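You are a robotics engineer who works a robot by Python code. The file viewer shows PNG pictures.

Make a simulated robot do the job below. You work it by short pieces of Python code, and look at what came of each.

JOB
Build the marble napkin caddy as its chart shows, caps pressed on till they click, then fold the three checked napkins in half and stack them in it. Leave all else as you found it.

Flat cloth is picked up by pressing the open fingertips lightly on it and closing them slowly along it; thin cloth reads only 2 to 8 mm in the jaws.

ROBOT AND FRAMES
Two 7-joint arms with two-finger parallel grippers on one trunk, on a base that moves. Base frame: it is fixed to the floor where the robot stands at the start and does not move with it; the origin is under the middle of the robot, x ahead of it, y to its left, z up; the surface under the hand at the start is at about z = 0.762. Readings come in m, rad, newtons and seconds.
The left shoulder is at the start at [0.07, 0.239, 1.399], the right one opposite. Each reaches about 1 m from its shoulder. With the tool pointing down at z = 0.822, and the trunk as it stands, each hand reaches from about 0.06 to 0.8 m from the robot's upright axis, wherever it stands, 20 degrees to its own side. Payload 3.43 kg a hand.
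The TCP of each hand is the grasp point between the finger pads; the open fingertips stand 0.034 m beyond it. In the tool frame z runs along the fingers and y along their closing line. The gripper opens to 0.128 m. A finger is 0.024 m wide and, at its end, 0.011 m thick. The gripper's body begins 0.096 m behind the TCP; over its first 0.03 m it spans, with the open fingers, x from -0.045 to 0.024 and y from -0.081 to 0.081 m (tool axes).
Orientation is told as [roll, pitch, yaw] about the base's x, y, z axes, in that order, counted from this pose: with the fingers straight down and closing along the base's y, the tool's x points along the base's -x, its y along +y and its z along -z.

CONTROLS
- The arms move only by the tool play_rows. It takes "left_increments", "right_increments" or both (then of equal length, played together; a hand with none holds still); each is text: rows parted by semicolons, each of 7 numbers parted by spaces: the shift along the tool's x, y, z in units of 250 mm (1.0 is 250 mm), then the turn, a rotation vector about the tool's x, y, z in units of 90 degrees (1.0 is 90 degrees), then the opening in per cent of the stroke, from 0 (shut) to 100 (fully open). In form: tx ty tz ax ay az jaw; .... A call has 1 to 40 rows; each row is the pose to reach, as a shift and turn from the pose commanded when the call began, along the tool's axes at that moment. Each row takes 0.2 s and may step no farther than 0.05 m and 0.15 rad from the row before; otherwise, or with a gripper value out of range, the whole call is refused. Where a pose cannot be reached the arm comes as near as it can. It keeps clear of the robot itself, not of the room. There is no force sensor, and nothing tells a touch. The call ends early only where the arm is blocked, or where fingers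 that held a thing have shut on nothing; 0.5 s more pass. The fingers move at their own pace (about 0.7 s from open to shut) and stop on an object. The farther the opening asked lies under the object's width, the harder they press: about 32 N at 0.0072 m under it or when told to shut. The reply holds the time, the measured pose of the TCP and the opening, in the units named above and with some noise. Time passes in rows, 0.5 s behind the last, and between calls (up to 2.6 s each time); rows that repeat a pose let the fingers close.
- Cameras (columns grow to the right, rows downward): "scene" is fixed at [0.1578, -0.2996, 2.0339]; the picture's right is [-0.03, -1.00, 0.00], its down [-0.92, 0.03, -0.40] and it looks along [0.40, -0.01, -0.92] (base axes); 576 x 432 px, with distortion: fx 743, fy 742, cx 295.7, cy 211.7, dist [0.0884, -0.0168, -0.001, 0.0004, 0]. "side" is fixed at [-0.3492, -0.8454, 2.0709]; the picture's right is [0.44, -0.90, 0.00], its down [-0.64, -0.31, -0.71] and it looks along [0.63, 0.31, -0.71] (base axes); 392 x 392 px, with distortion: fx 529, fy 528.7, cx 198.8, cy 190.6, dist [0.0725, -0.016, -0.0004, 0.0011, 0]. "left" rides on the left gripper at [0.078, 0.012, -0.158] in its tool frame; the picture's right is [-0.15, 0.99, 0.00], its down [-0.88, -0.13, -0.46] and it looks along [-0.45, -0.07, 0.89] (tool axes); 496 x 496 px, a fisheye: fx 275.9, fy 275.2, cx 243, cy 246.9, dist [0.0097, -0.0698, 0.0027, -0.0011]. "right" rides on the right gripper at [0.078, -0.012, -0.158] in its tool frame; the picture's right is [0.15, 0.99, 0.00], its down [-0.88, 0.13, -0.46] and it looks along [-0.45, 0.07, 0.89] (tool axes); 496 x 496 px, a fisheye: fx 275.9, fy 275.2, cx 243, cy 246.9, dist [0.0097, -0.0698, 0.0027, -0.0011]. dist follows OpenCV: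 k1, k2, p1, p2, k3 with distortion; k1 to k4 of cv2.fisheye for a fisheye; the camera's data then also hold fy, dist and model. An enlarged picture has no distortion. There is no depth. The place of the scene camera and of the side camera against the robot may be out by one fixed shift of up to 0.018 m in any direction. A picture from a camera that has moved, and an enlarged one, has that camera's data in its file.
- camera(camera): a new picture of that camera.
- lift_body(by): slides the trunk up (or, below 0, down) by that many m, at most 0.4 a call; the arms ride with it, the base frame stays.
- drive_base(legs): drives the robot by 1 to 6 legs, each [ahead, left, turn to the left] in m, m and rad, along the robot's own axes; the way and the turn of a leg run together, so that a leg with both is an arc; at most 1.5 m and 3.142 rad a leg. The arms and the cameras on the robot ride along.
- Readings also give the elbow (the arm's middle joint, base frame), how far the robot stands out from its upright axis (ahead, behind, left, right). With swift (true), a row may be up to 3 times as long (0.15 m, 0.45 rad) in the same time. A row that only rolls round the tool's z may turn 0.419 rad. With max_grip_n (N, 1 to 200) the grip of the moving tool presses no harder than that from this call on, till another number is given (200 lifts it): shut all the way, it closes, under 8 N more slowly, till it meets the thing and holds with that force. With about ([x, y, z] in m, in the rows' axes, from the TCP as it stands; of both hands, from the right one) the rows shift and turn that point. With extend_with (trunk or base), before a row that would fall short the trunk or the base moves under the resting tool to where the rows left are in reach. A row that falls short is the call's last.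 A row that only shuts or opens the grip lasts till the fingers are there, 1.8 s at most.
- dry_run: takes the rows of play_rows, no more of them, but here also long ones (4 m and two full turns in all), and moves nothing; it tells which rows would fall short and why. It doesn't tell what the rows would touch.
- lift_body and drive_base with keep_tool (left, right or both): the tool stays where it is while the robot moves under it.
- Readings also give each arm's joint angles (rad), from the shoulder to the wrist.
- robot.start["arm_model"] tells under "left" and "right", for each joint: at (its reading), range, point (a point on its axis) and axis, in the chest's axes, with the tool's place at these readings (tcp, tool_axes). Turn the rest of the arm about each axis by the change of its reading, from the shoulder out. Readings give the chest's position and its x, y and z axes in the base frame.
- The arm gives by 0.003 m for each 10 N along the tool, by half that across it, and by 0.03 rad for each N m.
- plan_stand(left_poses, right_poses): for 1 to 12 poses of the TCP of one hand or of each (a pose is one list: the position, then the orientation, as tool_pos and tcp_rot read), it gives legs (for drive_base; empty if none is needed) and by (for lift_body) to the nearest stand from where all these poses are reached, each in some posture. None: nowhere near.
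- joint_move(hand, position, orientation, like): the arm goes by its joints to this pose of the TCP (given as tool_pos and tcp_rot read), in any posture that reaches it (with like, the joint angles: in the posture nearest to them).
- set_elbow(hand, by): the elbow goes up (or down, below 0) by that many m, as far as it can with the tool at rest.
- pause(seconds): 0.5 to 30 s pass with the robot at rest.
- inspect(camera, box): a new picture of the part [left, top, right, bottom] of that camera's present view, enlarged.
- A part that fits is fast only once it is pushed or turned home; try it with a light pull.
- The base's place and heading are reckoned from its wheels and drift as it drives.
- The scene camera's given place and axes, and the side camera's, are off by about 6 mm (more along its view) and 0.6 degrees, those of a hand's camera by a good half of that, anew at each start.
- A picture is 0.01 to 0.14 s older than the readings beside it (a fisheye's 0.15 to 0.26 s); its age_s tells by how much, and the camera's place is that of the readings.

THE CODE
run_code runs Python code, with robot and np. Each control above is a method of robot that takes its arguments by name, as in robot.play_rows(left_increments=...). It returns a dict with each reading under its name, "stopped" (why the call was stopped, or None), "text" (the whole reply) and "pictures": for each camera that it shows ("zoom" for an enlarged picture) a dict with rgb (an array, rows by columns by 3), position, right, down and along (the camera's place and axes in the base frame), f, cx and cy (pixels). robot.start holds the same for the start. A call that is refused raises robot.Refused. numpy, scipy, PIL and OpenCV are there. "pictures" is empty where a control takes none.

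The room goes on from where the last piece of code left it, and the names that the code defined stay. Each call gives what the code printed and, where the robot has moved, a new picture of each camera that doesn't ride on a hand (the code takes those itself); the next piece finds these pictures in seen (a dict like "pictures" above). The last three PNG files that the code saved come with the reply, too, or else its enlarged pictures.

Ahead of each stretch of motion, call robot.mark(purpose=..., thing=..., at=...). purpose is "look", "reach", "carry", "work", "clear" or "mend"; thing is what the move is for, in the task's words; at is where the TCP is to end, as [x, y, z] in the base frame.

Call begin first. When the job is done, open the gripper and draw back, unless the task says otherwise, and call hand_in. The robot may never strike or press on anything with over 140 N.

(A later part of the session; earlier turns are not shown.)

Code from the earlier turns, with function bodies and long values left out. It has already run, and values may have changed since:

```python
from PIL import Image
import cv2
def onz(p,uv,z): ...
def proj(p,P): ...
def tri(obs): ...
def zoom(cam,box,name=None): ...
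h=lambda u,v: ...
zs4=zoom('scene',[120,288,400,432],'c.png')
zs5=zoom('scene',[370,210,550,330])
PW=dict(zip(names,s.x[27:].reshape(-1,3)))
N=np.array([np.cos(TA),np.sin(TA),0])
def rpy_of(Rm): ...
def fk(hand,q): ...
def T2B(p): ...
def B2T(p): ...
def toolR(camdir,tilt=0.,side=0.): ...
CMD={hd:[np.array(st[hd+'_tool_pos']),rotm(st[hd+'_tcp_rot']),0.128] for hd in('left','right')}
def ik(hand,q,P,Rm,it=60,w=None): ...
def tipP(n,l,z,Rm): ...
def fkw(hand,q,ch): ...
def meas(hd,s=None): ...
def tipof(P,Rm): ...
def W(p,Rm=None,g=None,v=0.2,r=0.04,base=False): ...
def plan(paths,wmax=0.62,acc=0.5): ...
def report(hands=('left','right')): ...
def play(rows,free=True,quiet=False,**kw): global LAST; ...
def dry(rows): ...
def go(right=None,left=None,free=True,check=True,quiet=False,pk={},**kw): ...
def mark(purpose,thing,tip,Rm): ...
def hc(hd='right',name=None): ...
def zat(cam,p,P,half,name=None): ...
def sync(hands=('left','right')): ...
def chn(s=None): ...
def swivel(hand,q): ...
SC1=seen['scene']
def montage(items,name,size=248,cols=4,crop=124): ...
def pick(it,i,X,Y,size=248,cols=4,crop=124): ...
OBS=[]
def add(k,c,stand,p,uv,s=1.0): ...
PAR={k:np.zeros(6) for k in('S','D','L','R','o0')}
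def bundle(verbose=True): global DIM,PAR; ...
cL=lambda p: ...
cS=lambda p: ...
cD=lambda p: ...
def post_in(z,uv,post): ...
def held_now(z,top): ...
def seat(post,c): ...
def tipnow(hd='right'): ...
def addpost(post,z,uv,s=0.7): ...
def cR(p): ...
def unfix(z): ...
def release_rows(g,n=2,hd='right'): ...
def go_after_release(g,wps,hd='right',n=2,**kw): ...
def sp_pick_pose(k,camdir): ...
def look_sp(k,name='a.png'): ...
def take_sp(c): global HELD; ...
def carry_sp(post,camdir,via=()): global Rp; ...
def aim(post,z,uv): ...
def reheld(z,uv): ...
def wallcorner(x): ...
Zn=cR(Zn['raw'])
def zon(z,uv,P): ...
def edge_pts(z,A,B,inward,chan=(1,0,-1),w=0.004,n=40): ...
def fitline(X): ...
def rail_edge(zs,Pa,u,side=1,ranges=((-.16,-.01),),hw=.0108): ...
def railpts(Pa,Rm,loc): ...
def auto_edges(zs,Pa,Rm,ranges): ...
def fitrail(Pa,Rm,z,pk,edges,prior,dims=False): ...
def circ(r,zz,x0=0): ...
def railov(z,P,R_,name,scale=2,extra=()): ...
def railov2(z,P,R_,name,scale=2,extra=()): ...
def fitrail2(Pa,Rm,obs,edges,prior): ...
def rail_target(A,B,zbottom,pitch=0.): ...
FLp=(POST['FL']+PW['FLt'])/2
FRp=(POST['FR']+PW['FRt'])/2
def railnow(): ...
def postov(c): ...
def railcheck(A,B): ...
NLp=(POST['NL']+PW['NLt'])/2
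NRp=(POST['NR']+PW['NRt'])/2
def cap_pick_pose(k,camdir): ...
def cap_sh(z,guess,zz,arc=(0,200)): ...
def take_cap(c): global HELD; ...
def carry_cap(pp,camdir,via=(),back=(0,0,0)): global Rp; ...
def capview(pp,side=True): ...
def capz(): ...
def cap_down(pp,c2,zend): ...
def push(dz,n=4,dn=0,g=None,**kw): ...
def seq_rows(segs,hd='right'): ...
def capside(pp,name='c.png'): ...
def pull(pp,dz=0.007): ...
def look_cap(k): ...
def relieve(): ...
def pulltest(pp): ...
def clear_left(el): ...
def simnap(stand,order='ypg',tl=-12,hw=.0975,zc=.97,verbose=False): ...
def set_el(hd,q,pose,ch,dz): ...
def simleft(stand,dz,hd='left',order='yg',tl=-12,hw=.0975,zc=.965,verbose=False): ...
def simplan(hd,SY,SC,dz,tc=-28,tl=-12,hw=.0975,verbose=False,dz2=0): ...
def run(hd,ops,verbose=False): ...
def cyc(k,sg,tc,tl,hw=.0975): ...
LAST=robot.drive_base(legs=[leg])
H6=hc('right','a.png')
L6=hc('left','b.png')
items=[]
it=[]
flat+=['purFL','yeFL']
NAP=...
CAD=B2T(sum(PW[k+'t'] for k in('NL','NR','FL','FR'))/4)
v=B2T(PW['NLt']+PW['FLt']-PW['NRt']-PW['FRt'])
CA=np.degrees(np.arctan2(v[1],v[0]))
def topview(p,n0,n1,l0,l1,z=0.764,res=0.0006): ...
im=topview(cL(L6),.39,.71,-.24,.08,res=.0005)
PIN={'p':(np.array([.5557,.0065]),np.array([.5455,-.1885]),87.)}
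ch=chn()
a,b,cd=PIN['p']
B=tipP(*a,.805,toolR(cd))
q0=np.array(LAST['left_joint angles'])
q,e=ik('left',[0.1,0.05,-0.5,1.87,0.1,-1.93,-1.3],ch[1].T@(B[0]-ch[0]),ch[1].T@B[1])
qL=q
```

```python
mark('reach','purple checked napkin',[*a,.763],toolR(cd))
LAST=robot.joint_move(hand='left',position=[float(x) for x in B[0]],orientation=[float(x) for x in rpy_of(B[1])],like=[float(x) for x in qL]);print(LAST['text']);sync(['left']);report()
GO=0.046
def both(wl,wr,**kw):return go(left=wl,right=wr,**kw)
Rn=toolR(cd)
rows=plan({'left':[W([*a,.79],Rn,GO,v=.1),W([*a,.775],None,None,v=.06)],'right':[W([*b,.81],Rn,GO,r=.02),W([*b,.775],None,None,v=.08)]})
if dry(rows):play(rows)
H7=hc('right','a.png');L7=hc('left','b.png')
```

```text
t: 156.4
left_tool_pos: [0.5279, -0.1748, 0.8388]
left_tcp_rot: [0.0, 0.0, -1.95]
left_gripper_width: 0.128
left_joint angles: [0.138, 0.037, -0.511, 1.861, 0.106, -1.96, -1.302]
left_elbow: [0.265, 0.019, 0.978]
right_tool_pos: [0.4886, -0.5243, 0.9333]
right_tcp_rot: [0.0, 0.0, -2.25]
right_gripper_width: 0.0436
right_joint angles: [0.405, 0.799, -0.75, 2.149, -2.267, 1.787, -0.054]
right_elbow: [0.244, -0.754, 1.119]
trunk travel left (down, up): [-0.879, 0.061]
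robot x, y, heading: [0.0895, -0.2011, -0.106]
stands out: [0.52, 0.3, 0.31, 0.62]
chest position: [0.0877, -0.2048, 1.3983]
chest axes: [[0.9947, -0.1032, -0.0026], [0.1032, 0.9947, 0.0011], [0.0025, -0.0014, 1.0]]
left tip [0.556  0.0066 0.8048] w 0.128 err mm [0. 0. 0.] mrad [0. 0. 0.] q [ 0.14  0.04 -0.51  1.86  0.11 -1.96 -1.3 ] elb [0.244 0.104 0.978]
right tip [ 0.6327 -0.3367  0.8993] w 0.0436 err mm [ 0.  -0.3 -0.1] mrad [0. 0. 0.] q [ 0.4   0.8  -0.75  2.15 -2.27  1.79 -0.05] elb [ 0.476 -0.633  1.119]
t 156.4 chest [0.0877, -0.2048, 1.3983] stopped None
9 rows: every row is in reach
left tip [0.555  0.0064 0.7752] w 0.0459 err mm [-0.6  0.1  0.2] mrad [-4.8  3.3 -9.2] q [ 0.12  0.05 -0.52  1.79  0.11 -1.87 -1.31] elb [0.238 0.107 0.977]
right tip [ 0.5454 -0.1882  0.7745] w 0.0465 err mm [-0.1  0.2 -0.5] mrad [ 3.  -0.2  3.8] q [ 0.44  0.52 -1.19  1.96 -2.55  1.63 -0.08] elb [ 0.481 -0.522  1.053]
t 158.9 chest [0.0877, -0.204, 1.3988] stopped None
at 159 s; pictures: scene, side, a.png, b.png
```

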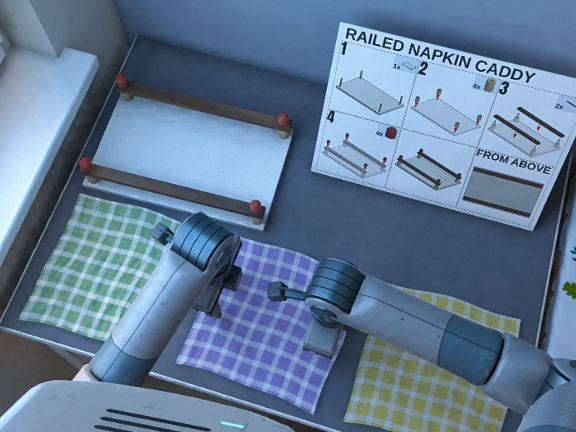

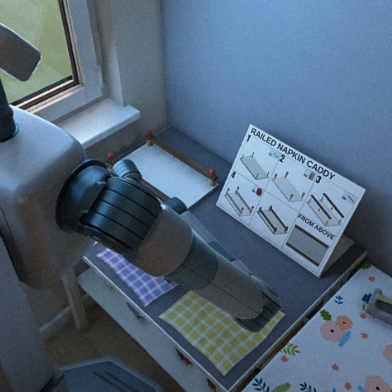

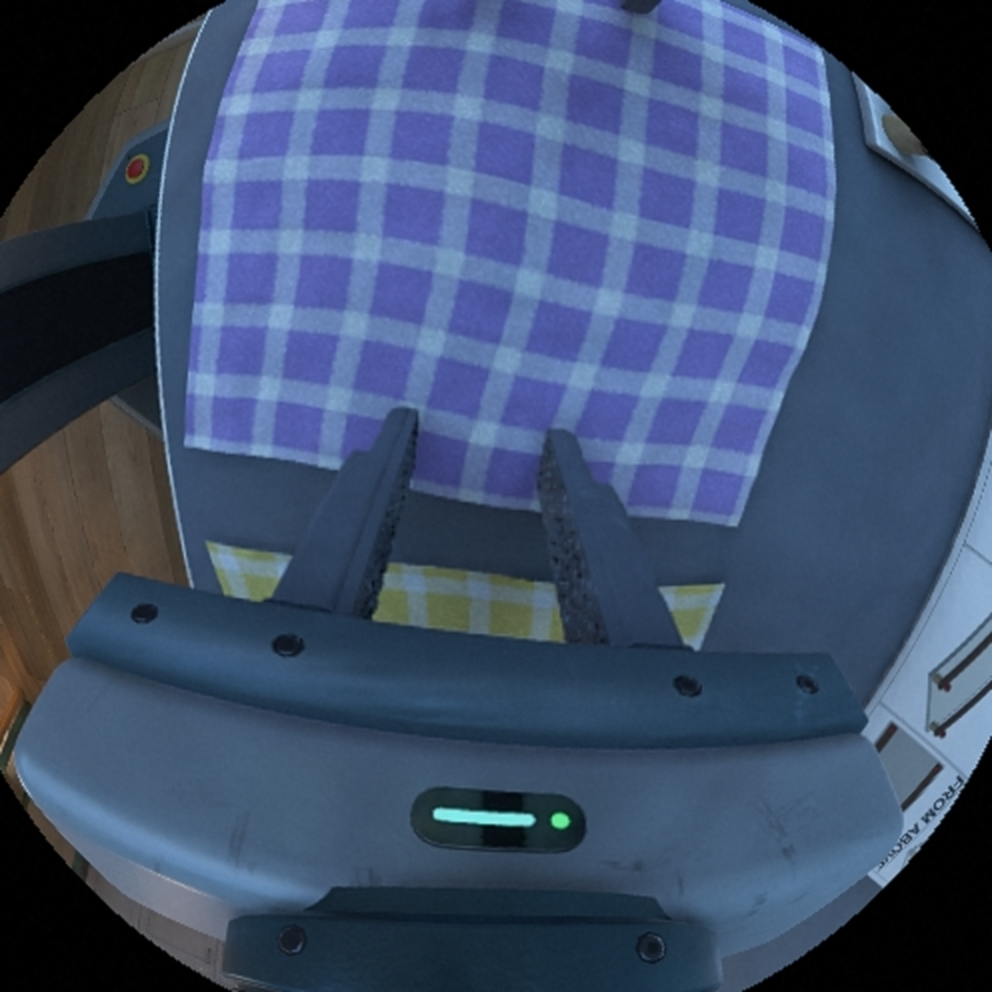

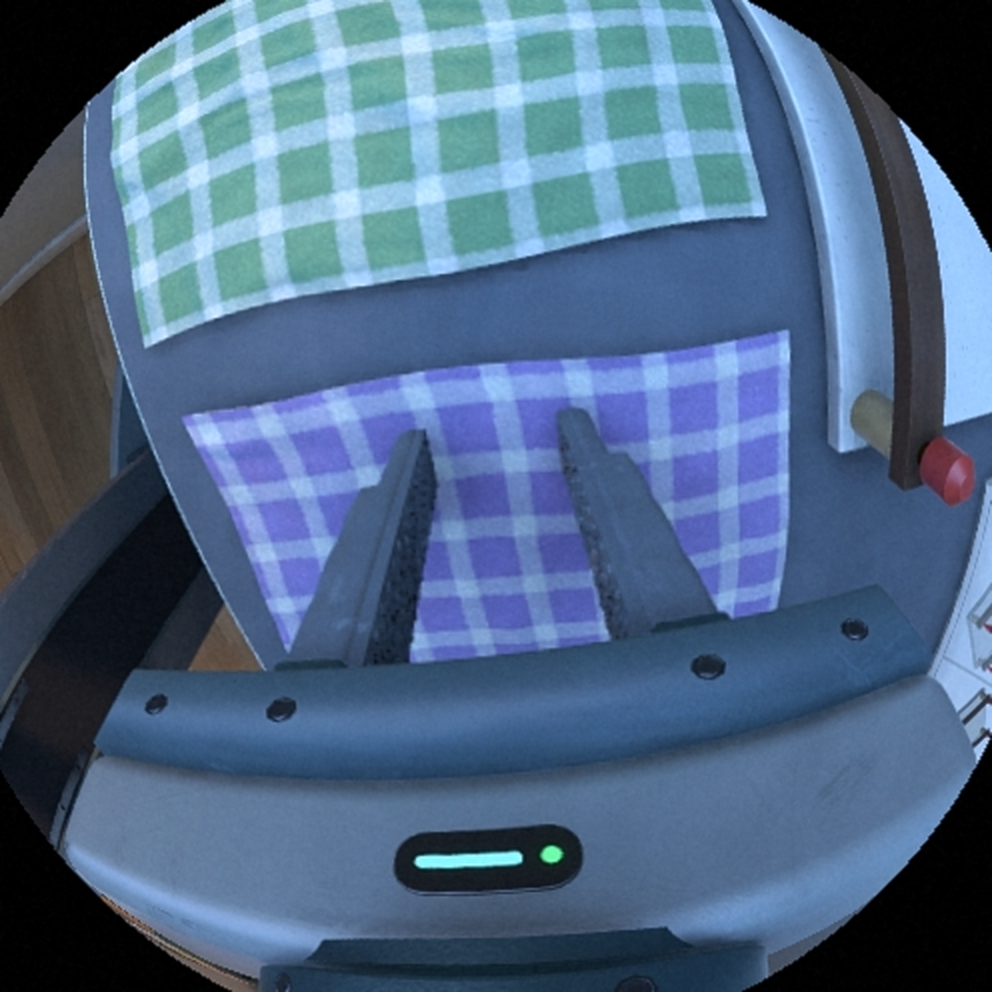

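```python
for p,uvs,hd in((cR(H7),[(185,445),(738,526)],'right'),(cL(L7),[(183,415),(790,330)],'left')):
    X=onz(p,[h(*u) for u in uvs],.765);P,Rm=meas(hd);print(hd,((X-P)@Rm)[:,:2].round(4).tolist())
def pinch_down(a,b,z=.7615):
    mark('work','napkin',[*a,z],Rn)
    both([W([*a,z],Rn,GO,v=.03)],[W([*b,z],Rn,GO,v=.03)],free=False)
pinch_down(a,b)
```

```text
right [[-0.0201, -0.1303], [-0.0238, 0.1223]]
left [[0.0334, -0.1295], [0.0331, 0.1224]]
3 rows: every row is in reach
left tip [0.5554 0.0068 0.7633] w 0.0459 err mm [-0.9  0.2  2. ] mrad [ 2.2  2.9 -9.5] q [ 0.12  0.05 -0.53  1.76  0.1  -1.84 -1.3 ] elb [0.236 0.107 0.977]
right tip [ 0.5449 -0.1888  0.7631] w 0.0439 err mm [-0.6  0.1  1.1] mrad [-1.9  2.1 -1.5] q [ 0.43  0.51 -1.2   1.92 -2.56  1.61 -0.08] elb [ 0.478 -0.52   1.051]
t 160.1 chest [0.0865, -0.2037, 1.399] stopped None
at 160 s; pictures: scene, side
```

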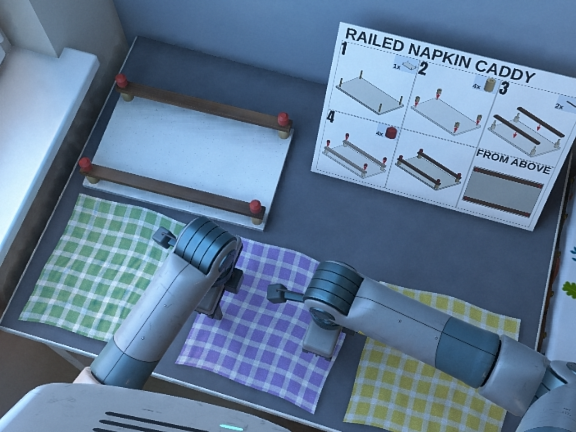

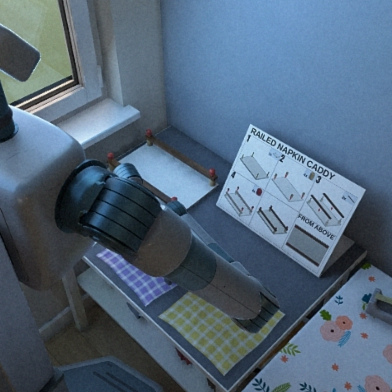

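```python
def pinch_close():
    gs=[.040,.034,.028,.022,.016,.010,0.0,0.0]
    return play({hd:[(CMD[hd][0],CMD[hd][1],g) for g in gs] for hd in('left','right')},free=False)
r=pinch_close()
def hands_view(name='a.png'):
    pr=hc('right');pl=hc('left');Image.fromarray(np.hstack([cv2.resize(p['rgb'],None,fx=1.5,fy=1.5,interpolation=cv2.INTER_CUBIC) for p in(pl,pr)])).save(name);return cL(pl),cR(pr)
hands_view()
Image.fromarray(np.hstack([zoom(hd,[180,160,320,300])['rgb'] for hd in('left','right')])).save('b.png')
```

```text
left tip [0.557  0.0065 0.7633] w 0.002 err mm [ 0.5 -0.1  2. ] mrad [-0.2 -4.  -7.5] q [ 0.12  0.05 -0.53  1.76  0.1  -1.83 -1.3 ] elb [0.235 0.107 0.977]
right tip [ 0.5457 -0.1888  0.7631] w 0.002 err mm [0.2 0.  1.1] mrad [ 1.1  2.  -1.5] q [ 0.43  0.51 -1.2   1.92 -2.56  1.6  -0.08] elb [ 0.478 -0.52   1.051]
t 167.9 chest [0.0876, -0.2042, 1.3988] stopped None
at 168 s; pictures: scene, side, a.png, b.png
```

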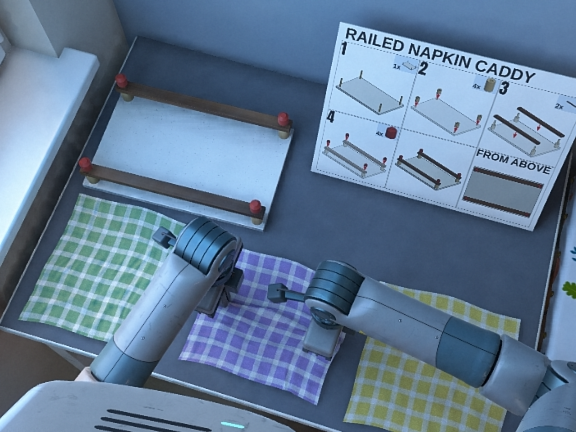

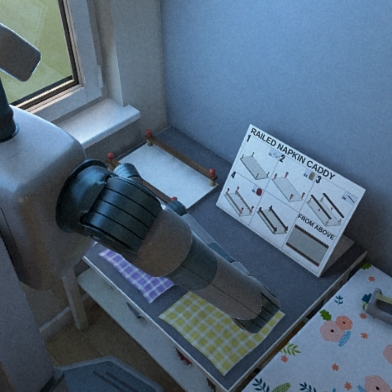

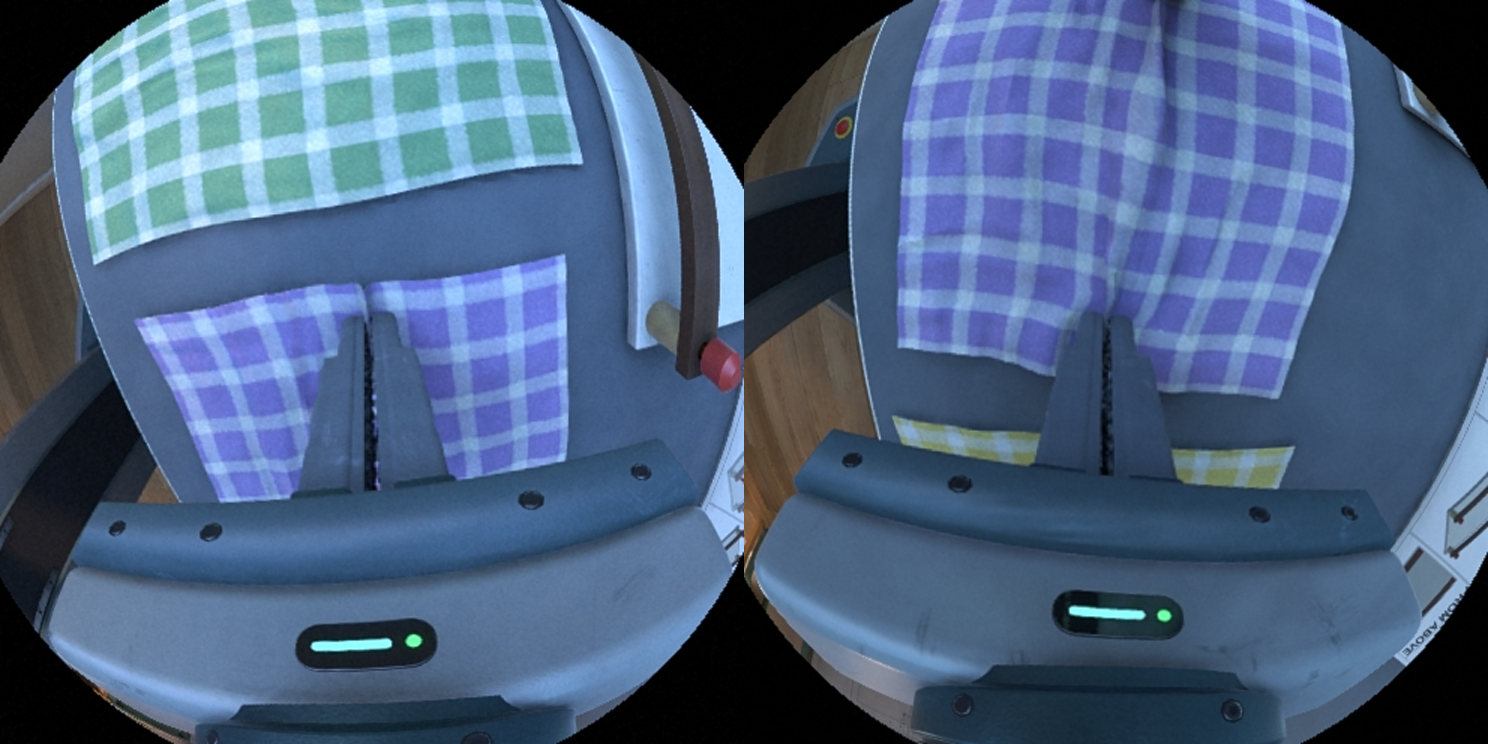

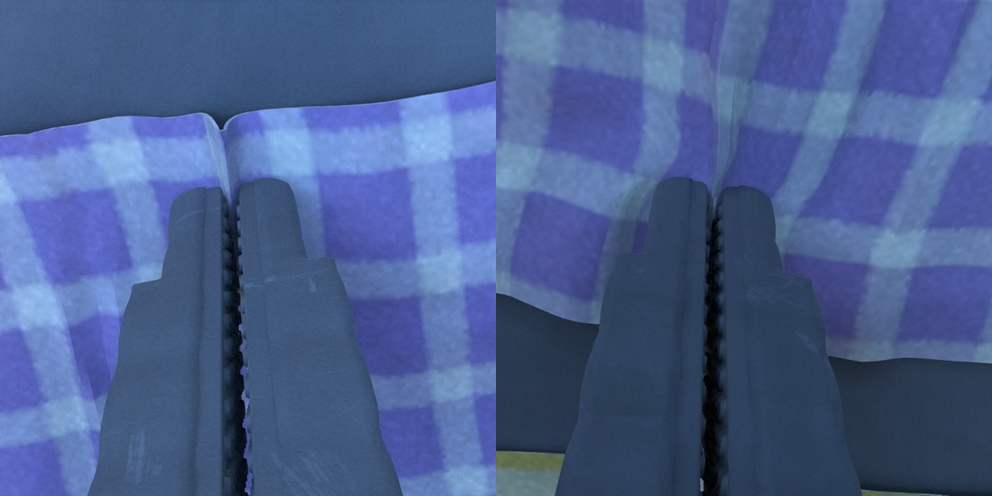

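```python
HW=np.linalg.norm(a-b)/2
def pair(wps):
    "wps: (n,l,z,heading,lean,dict)"
    L_,R_=[],[]
    for n_,l_,z_,cd_,ln,kw in wps:
        u=np.array([np.cos(np.radians(cd_)),np.sin(np.radians(cd_)),0]);Rm=toolR(cd_,0,ln);c=np.array([n_,l_,z_]);kw=dict(kw);hw=kw.pop('hw',HW)
        L_.append(W(c+hw*u,Rm,**kw));R_.append(W(c-hw*u,Rm,**kw))
    return dict(left=L_,right=R_)
def simrows(rows,show=False):
    ch=chn()
    for hd,rs in rows.items():
        q=np.array(LAST[hd+'_joint angles']);P0,Rm0=fkw(hd,q,ch);dP=P0-CMD[hd][0];els=[];w=0;qs=[]
        for P,Rm,g in rs:
            q,e=ik(hd,q,ch[1].T@(P+dP-ch[0]),ch[1].T@Rm,20);els.append(ch[0]+ch[1]@fk(hd,q)[2][3]);w=max(w,e);qs.append(q)
        els=np.array(els);qs=np.array(qs);print(' sim',hd,'err',round(w,4),'clear',round(clear_left(els),3),'end',q.round(2),B2T(els[-1]).round(2),'j6max',np.abs(qs[:,5]).max().round(2))
        if hd=='left':cl=clear_left(els)
    return cl if 'left' in rows else 1
def gopair(wps,free=True,pk={},**kw):
    rows=plan(pair(wps),**pk);cl=simrows(rows)
    if cl<0.02:raise Exception('left elbow too near the sill')
    if not dry(rows):raise Exception('not in reach')
    return play(rows,free,**kw)
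c=(a+b)/2;mark('work','purple checked napkin',[.59,c[1]+.12,.90],toolR(90,0,-22))
gopair([(c[0],c[1],.80,cd,0,dict(v=.08,r=.02)),(c[0]+.012,c[1]+.005,.87,88,-14,dict(v=.1,r=.02)),(.585,c[1]+.03,.905,89,-22,dict(v=.1))])
hands_view()
zoom('scene',[130,170,400,400],'b.png');zoom('side',[80,150,260,330],'c.png');
```

```text
sim left err 0.0001 clear 0.134 end [ 0.09  0.12 -0.49  2.22  0.04 -1.87 -1.27] [0.22 0.14 0.98] j6max 1.95
 sim right err 0.0 clear 0.755 end [ 0.58  0.43 -1.29  2.26 -2.83  1.97  0.06] [ 0.52 -0.48  1.07] j6max 1.97
10 rows: every row is in reach
left tip [0.5871 0.0367 0.9052] w 0.002 err mm [-0.2 -0.1  0.4] mrad [ 2.2  3.2 -4.4] q [ 0.08  0.12 -0.49  2.22  0.04 -1.87 -1.28] elb [0.215 0.133 0.975]
right tip [ 0.5828 -0.1587  0.9058] w 0.002 err mm [-0.5  0.3  0.3] mrad [-0.  -0.1  0.6] q [ 0.86  0.46 -1.62  2.27 -2.66  1.85  0.38] elb [ 0.598 -0.472  1.138]
t 171.0 chest [0.088, -0.2036, 1.3977] stopped None
at 172 s; pictures: scene, side, a.png, b.png, c.png
```

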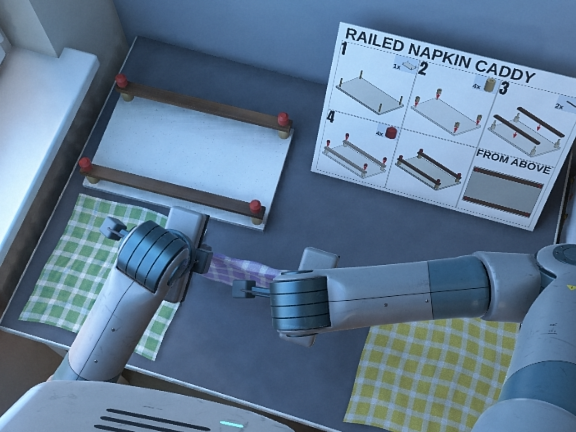

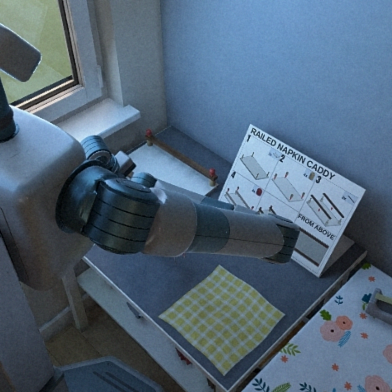

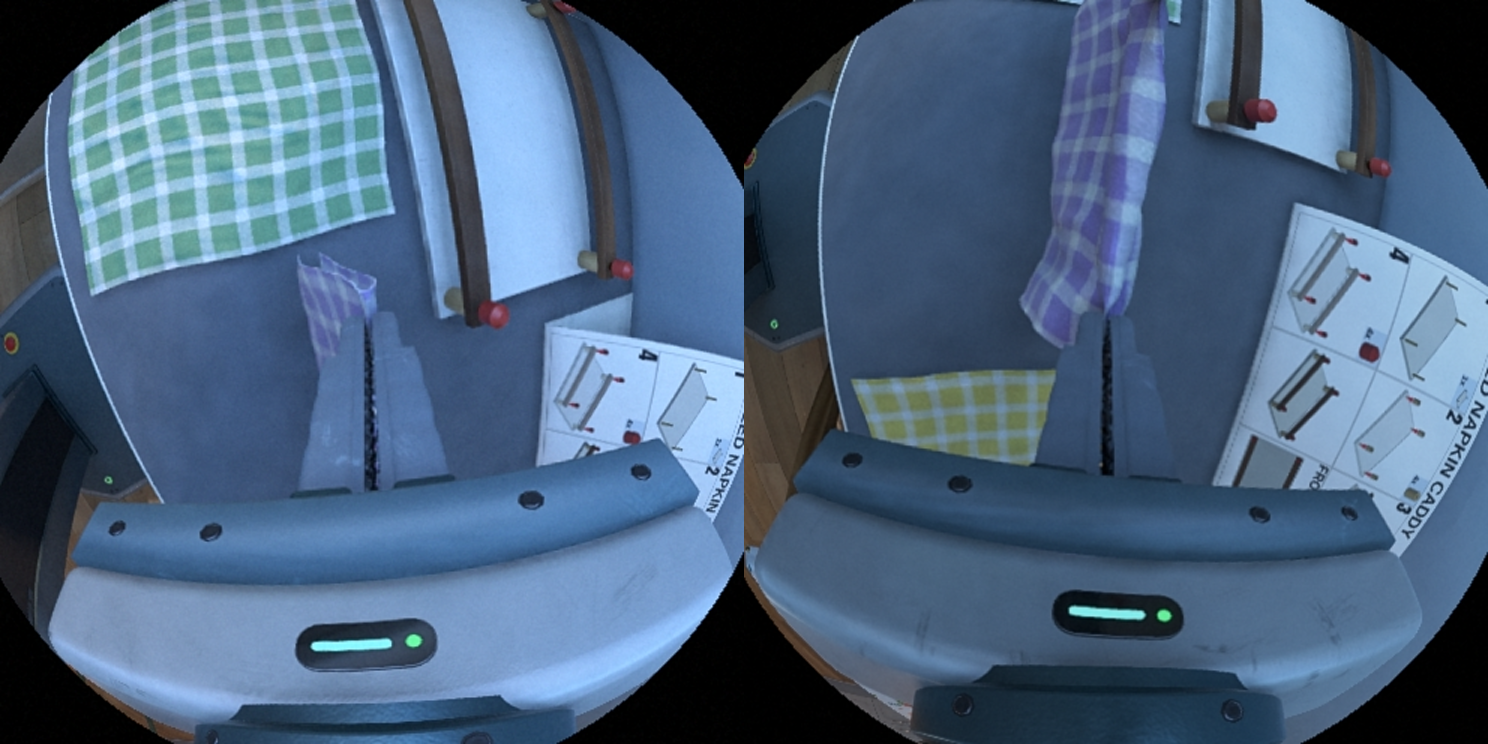

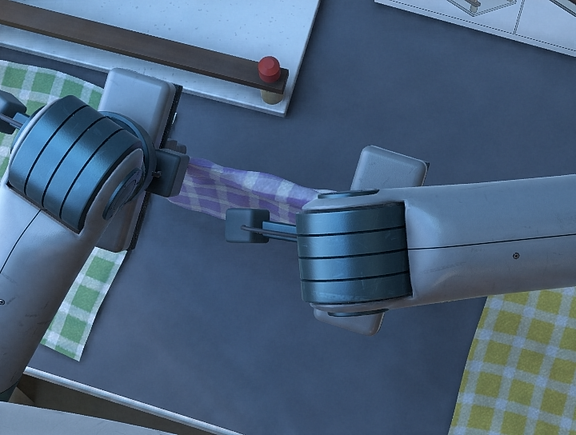

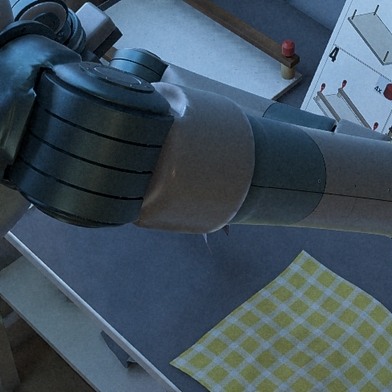

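```python
zl=cL(zoom('left',[165,140,285,260],'a.png'));zr=cR(zoom('right',[160,140,280,260],'b.png'));zd=cD(zoom('side',[150,230,216,296],'c.png'))
for dz in(.09,.11,.13):
    for hd,z,s in(('left',zl,1),('right',zr,-1)):
        t=tipof(*meas(hd));print(hd,dz,proj(z,t+[0,0,-dz]+T2B([0,.03*s,0])),proj(zd,t+[0,0,-dz]+T2B([0,.03*s,0])))
```

```text
left 0.09 [192.7329 144.9205] [-121.643   -95.6007]
right 0.09 [208.7696 318.1799] [201.3883 175.5698]
left 0.11 [173.3288 135.9132] [-118.0895  -70.6715]
right 0.11 [190.7511 292.692 ] [202.3413 200.1378]
left 0.13 [156.1285 127.929 ] [-114.5943  -46.1515]
right 0.13 [174.4991 269.7029] [203.2775 224.2692]
at 172 s; pictures: a.png, b.png, c.png
```

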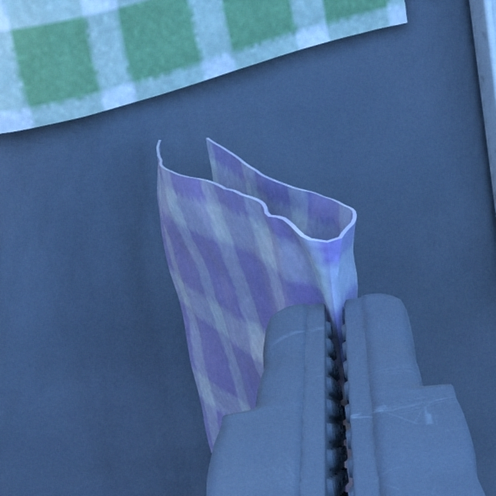

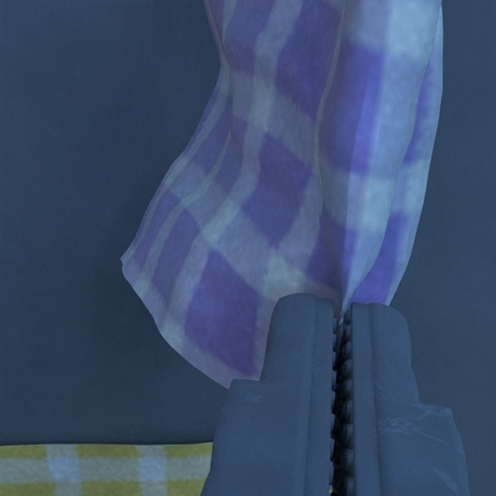

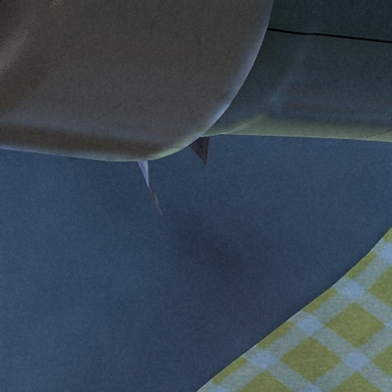

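```python
X,e=tri([(zr,(122,260)),(zd,(162,214))]);tR=tipnow('right');tL=tipnow('left');print(B2T(X)-tR,e)
for dz in(.105,.115,.125):
    print(dz,'far R',B2T(onz(zd,(206,165),tR[2]-dz))-tR,'L near',B2T(onz(zl,(159,141),tL[2]-dz))-tL,'L far',B2T(onz(zl,(207,138),tL[2]-dz))-tL)
print(B2T(PW['NLt']+PW['NRt'])/2,B2T(PW['FLt']+PW['FRt'])/2)
```

```text
[-0.0197 -0.0208 -0.1119] [0.0005 0.0005]
0.105 far R [ 0.0141 -0.0182 -0.105 ] L near [-0.0052  0.0304 -0.105 ] L far [ 0.0078  0.0282 -0.105 ]
0.115 far R [ 0.0193 -0.0125 -0.115 ] L near [-0.0031  0.0287 -0.115 ] L far [ 0.0103  0.0265 -0.115 ]
0.125 far R [ 0.0245 -0.0067 -0.125 ] L near [-0.0011  0.0271 -0.125 ] L far [ 0.0128  0.0248 -0.125 ]
[0.7112 0.1524 0.8379] [0.8949 0.159  0.8377]
at 172 s; pictures: none, as the robot has not moved
```

```python
def cl_(n_):return CAD[1]+(n_-CAD[0])*np.tan(np.radians(CA-90))
def over_caddy(zs,pre=()):
    mark('carry','checked napkin',[.878,cl_(.878)+HW,zs+.124],toolR(CA,0,-13))
    return gopair(list(pre)+[(.668,cl_(.668)-.005,.955,CA,-22,dict(v=.18,r=.05)),(.765,cl_(.765),.955,CA,-19,dict(v=.15,r=.03)),(.845,cl_(.845),zs+.128,CA,-14,dict(v=.12,r=.02)),(.878,cl_(.878),zs+.124,CA,-13,dict(v=.06))])
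over_caddy(.7755)
pl,pr=hands_view()
Image.fromarray(np.hstack([zoom(hd,[165,140,305,280])['rgb'] for hd in('left','right')])).save('b.png')
zoom('scene',[80,70,310,240],'c.png');
```

```text
sim left err 0.0 clear 0.058 end [ 0.84  0.15 -0.28  0.95  0.32 -1.51 -1.62] [0.48 0.21 1.14] j6max 1.88
 sim right err 0.0 clear 0.554 end [ 1.15 -0.13 -1.36  0.69 -2.23  1.29 -0.53] [ 0.63 -0.21  1.23] j6max 1.85
18 rows: every row is in reach
left tip [0.8762 0.255  0.8989] w 0.002 err mm [ 1.4 -1.1 -0.3] mrad [ 4.2  1.1 -3.5] q [ 0.83  0.15 -0.29  0.96  0.32 -1.52 -1.61] elb [0.474 0.214 1.137]
right tip [0.8814 0.0604 0.8994] w 0.002 err mm [-0.7  0.   0.1] mrad [-2.9 -3.3 -0.5] q [ 1.22 -0.1  -1.57  0.74 -2.06  1.23 -0.45] elb [ 0.638 -0.218  1.253]
t 176.4 chest [0.0915, -0.2023, 1.3987] stopped None
at 176 s; pictures: scene, side, a.png, b.png, c.png
```

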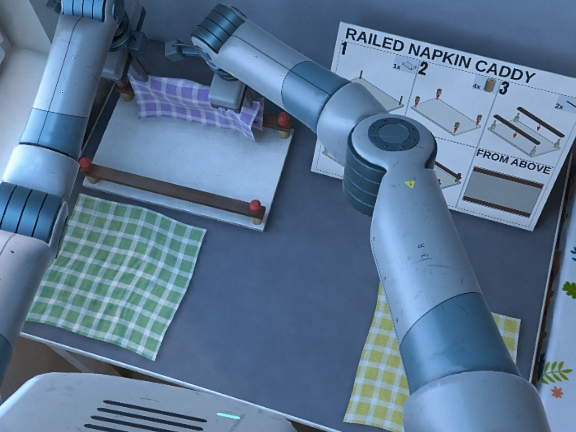

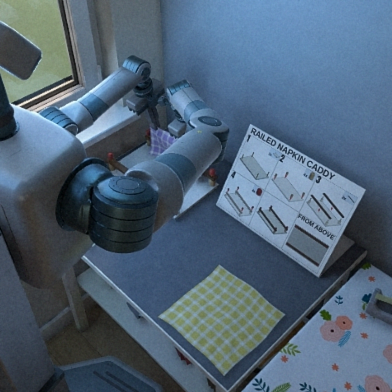

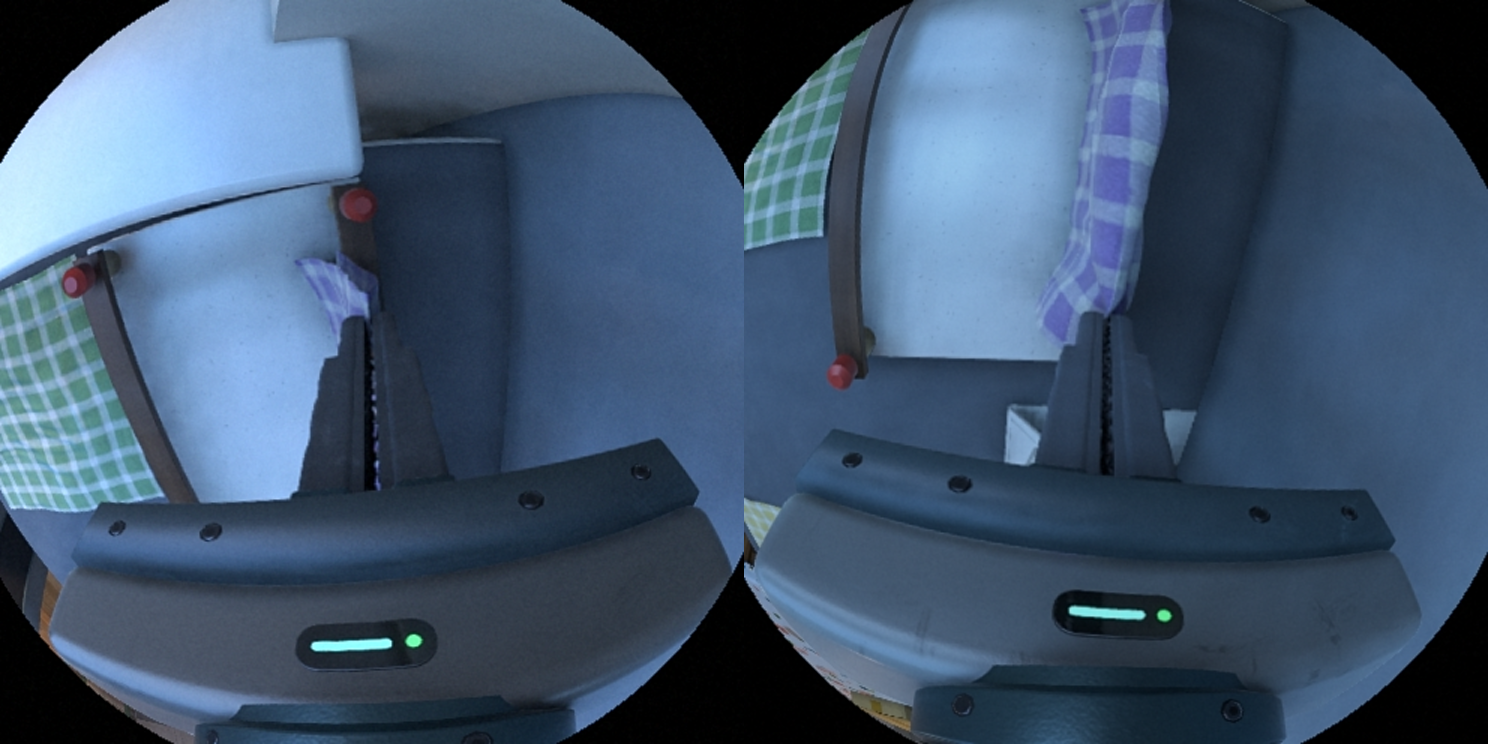

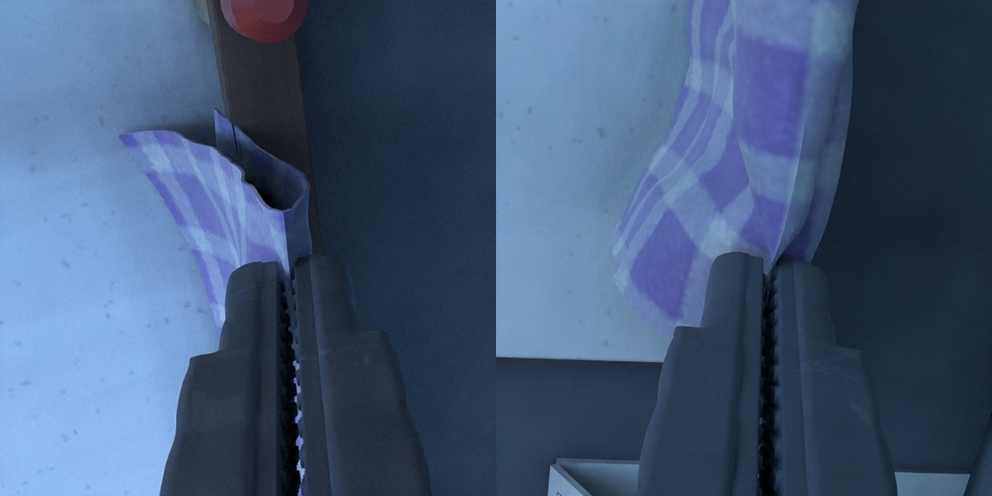

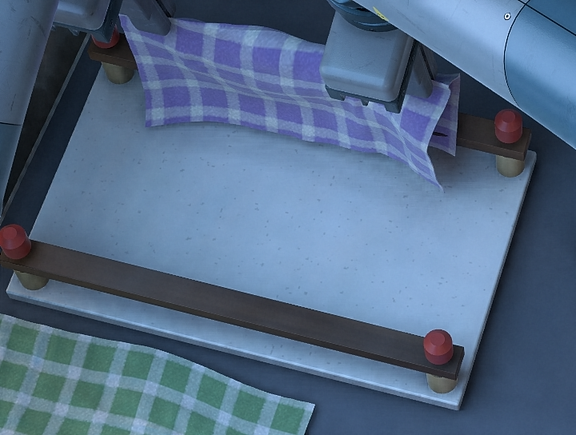

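```python
def lay1(zs):
    mark('carry','checked napkin',[.747,cl_(.747)+HW,zs+.014],toolR(CA,0,-5))
    return gopair([(.877,cl_(.877),zs+.111,CA,-13,dict(v=.06,r=.006)),(.84,cl_(.84),zs+.103,CA,-12,dict(v=.09,r=.015)),(.803,cl_(.803),zs+.080,CA,-10,dict(v=.09))])
lay1(.7755)
def lookall():
    hands_view()
    Image.fromarray(np.hstack([zoom(hd,[165,140,365,340])['rgb'] for hd in('left','right')])).save('b.png')
    zoom('scene',[80,70,310,240],'c.png')
lookall()
```

```text
sim left err 0.0001 clear 0.115 end [ 0.65  0.2  -0.28  1.21  0.34 -1.62 -1.57] [0.42 0.23 1.08] j6max 1.62
 sim right err 0.0 clear 0.564 end [ 1.14 -0.03 -1.6   0.97 -2.1   1.26 -0.27] [ 0.64 -0.25  1.22] j6max 1.26
7 rows: every row is in reach
left tip [0.7988 0.2529 0.8561] w 0.002 err mm [ 0.5 -1.1  0.3] mrad [-4.5 -4.7 -2.5] q [ 0.64  0.21 -0.28  1.21  0.35 -1.61 -1.57] elb [0.412 0.226 1.081]
right tip [0.8066 0.0574 0.8558] w 0.002 err mm [-0.6 -0.7  0.5] mrad [-2.8 -4.8 -2.6] q [ 1.14 -0.03 -1.61  0.97 -2.1   1.26 -0.26] elb [ 0.636 -0.249  1.221]
t 178.3 chest [0.0907, -0.2019, 1.3987] stopped None
at 178 s; pictures: scene, side, a.png, b.png, c.png
```

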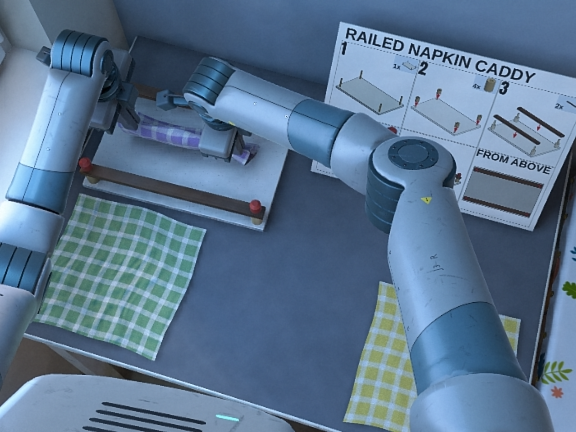

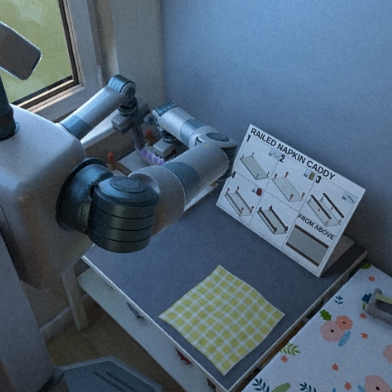

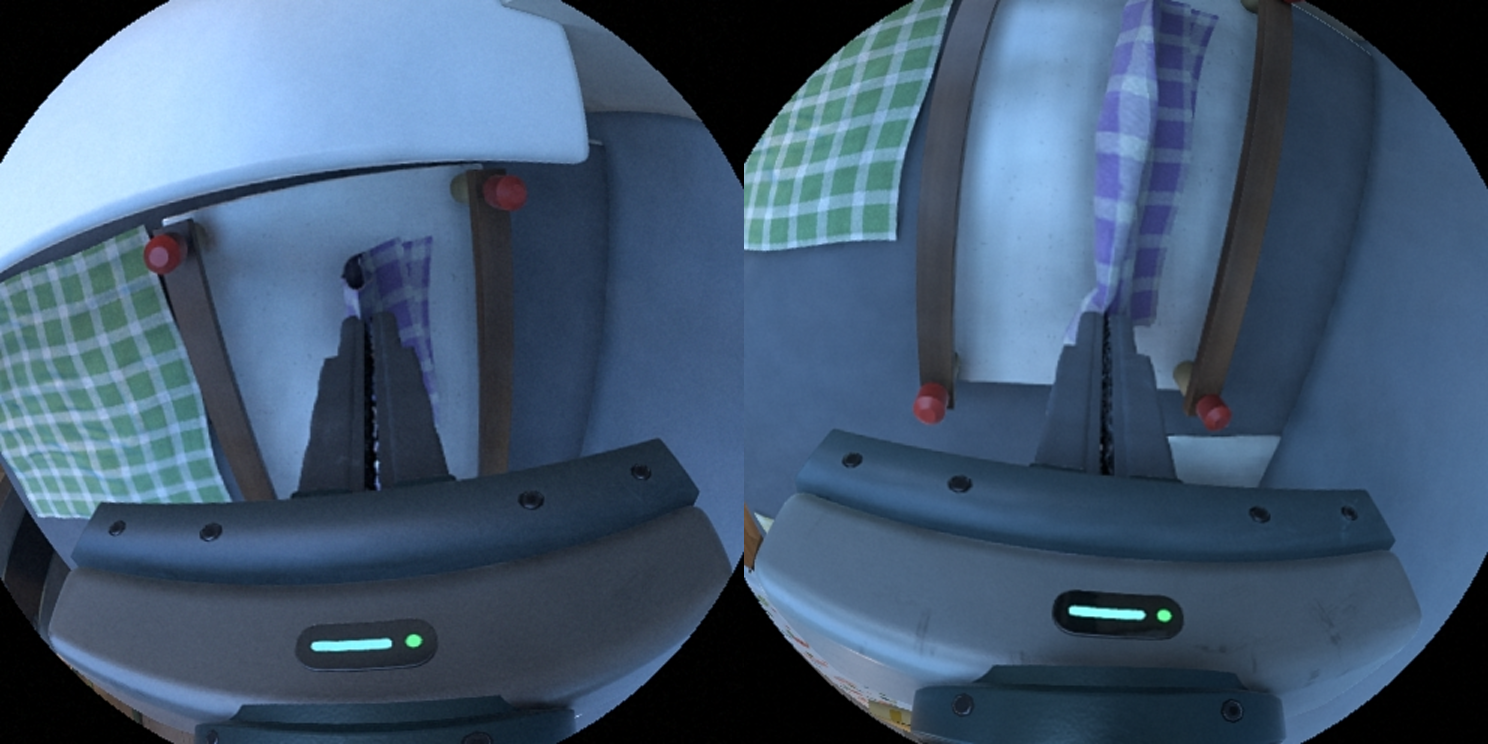

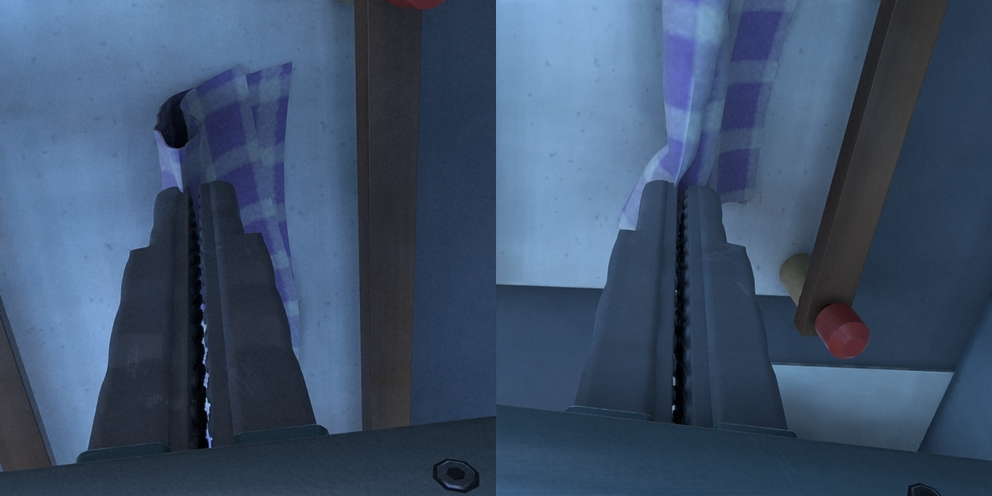

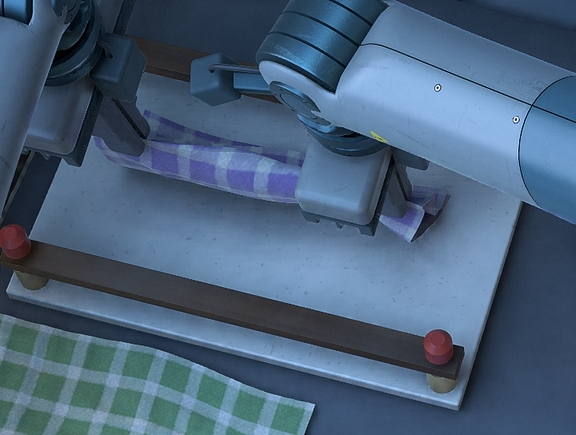

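```python
def grid(im,n0,n1,l0,l1,res):
    for n_ in np.arange(np.ceil(n0/.02)*.02,n1,.02):
        y=int(round((n1-n_)/res));cv2.line(im,(0,y),(8,y),(255,255,0),1);cv2.putText(im,'%.2f'%n_,(10,y+4),0,.35,(255,255,0),1)
    for l_ in np.arange(np.ceil(l0/.04)*.04,l1,.04):
        x=int(round((l1-l_)/res));cv2.line(im,(x,0),(x,8),(255,255,0),1);cv2.putText(im,'%.2f'%l_,(x-12,20),0,.35,(255,255,0),1)
    return im
def caddy_top(z=.778,name='a.png',hands=True):
    box=(.68,.93,-.03,.34);res=.0005
    ims=[grid(topview(cS(zoom('scene',[75,70,305,242])),*box,z=z,res=res),*box,res)]
    if hands:
        pl=cL(hc('left'));pr=cR(hc('right'));ims+=[grid(topview(p,*box,z=z,res=res),*box,res) for p in(pl,pr)]
    Image.fromarray(np.vstack(ims)).save(name)
caddy_top()
```

```text
at 178 s; pictures: a.png
```

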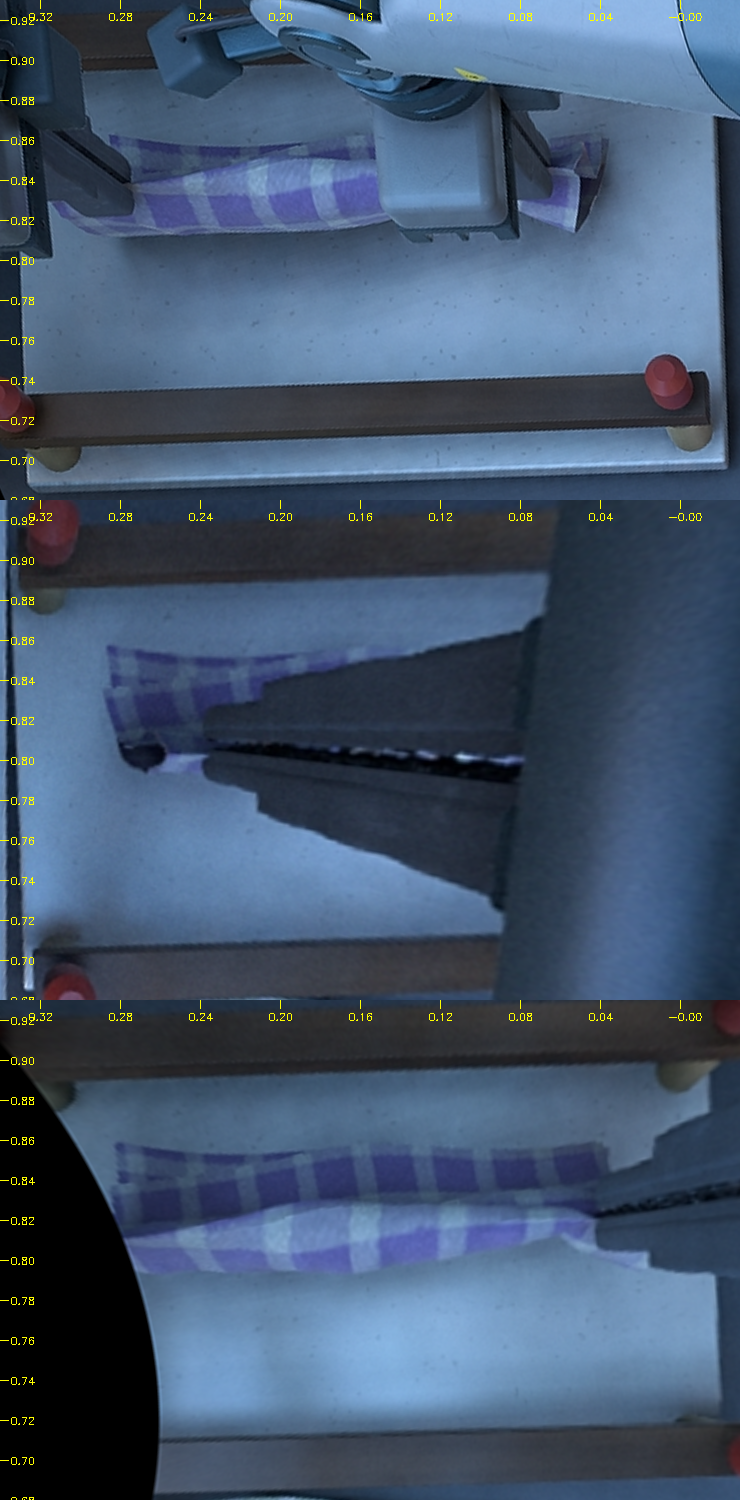

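```python
def lay2(zs,ne=.742):
    return gopair([(.774,cl_(.774),zs+.050,CA,-7,dict(v=.08,r=.012)),(ne+.011,cl_(.755),zs+.026,CA,-4,dict(v=.06,r=.008)),(ne,cl_(ne),zs+.013,CA,-3,dict(v=.04))])
lay2(.7755)
caddy_top(name='c.png')
def letgo(zs,ne=.742):
    mark('clear','checked napkin',[ne+.008,cl_(ne)+HW,.865],toolR(CA,0,-3))
    keep={hd:list(CMD[hd]) for hd in CMD};pre={}
    for hd in CMD:
        P,Rc,_=CMD[hd];pre[hd]=[(P+N*.003,Rc,.024),(P+N*.007,Rc,.024),(P+N*.008+[0,0,.001],Rc,.024)];CMD[hd]=list(pre[hd][-1])
    rows=plan(pair([(ne+.008,cl_(ne),zs+.04,CA,-3,dict(v=.06,r=0)),(ne+.008,cl_(ne),.868,CA,-6,dict(v=.12,g=.03))]))
    for hd in CMD:CMD[hd]=keep[hd];rows[hd]=pre[hd]+rows[hd]
    simrows(rows)
    if dry(rows):return play(rows)
hands_view('b.png');
```

```text
sim left err 0.0001 clear 0.099 end [ 0.56  0.22 -0.31  1.17  0.34 -1.62 -1.57] [0.39 0.22 1.06] j6max 1.63
 sim right err 0.0001 clear 0.556 end [ 1.04 -0.06 -1.62  0.91 -2.05  1.23 -0.31] [ 0.61 -0.24  1.18] j6max 1.26
9 rows: every row is in reach
left tip [0.7382 0.2515 0.7884] w 0.002 err mm [ 0.3 -1.   0.2] mrad [ 2.3 -1.  -2.7] q [ 0.56  0.22 -0.3   1.18  0.33 -1.62 -1.58] elb [0.384 0.221 1.058]
right tip [0.7454 0.0563 0.7876] w 0.002 err mm [-0.6 -0.4 -0.4] mrad [-1.  -1.4  0.3] q [ 1.04 -0.07 -1.62  0.9  -2.05  1.23 -0.31] elb [ 0.61  -0.239  1.181]
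t 180.6 chest [0.0906, -0.202, 1.3986] stopped None
at 181 s; pictures: scene, side, c.png, b.png
```

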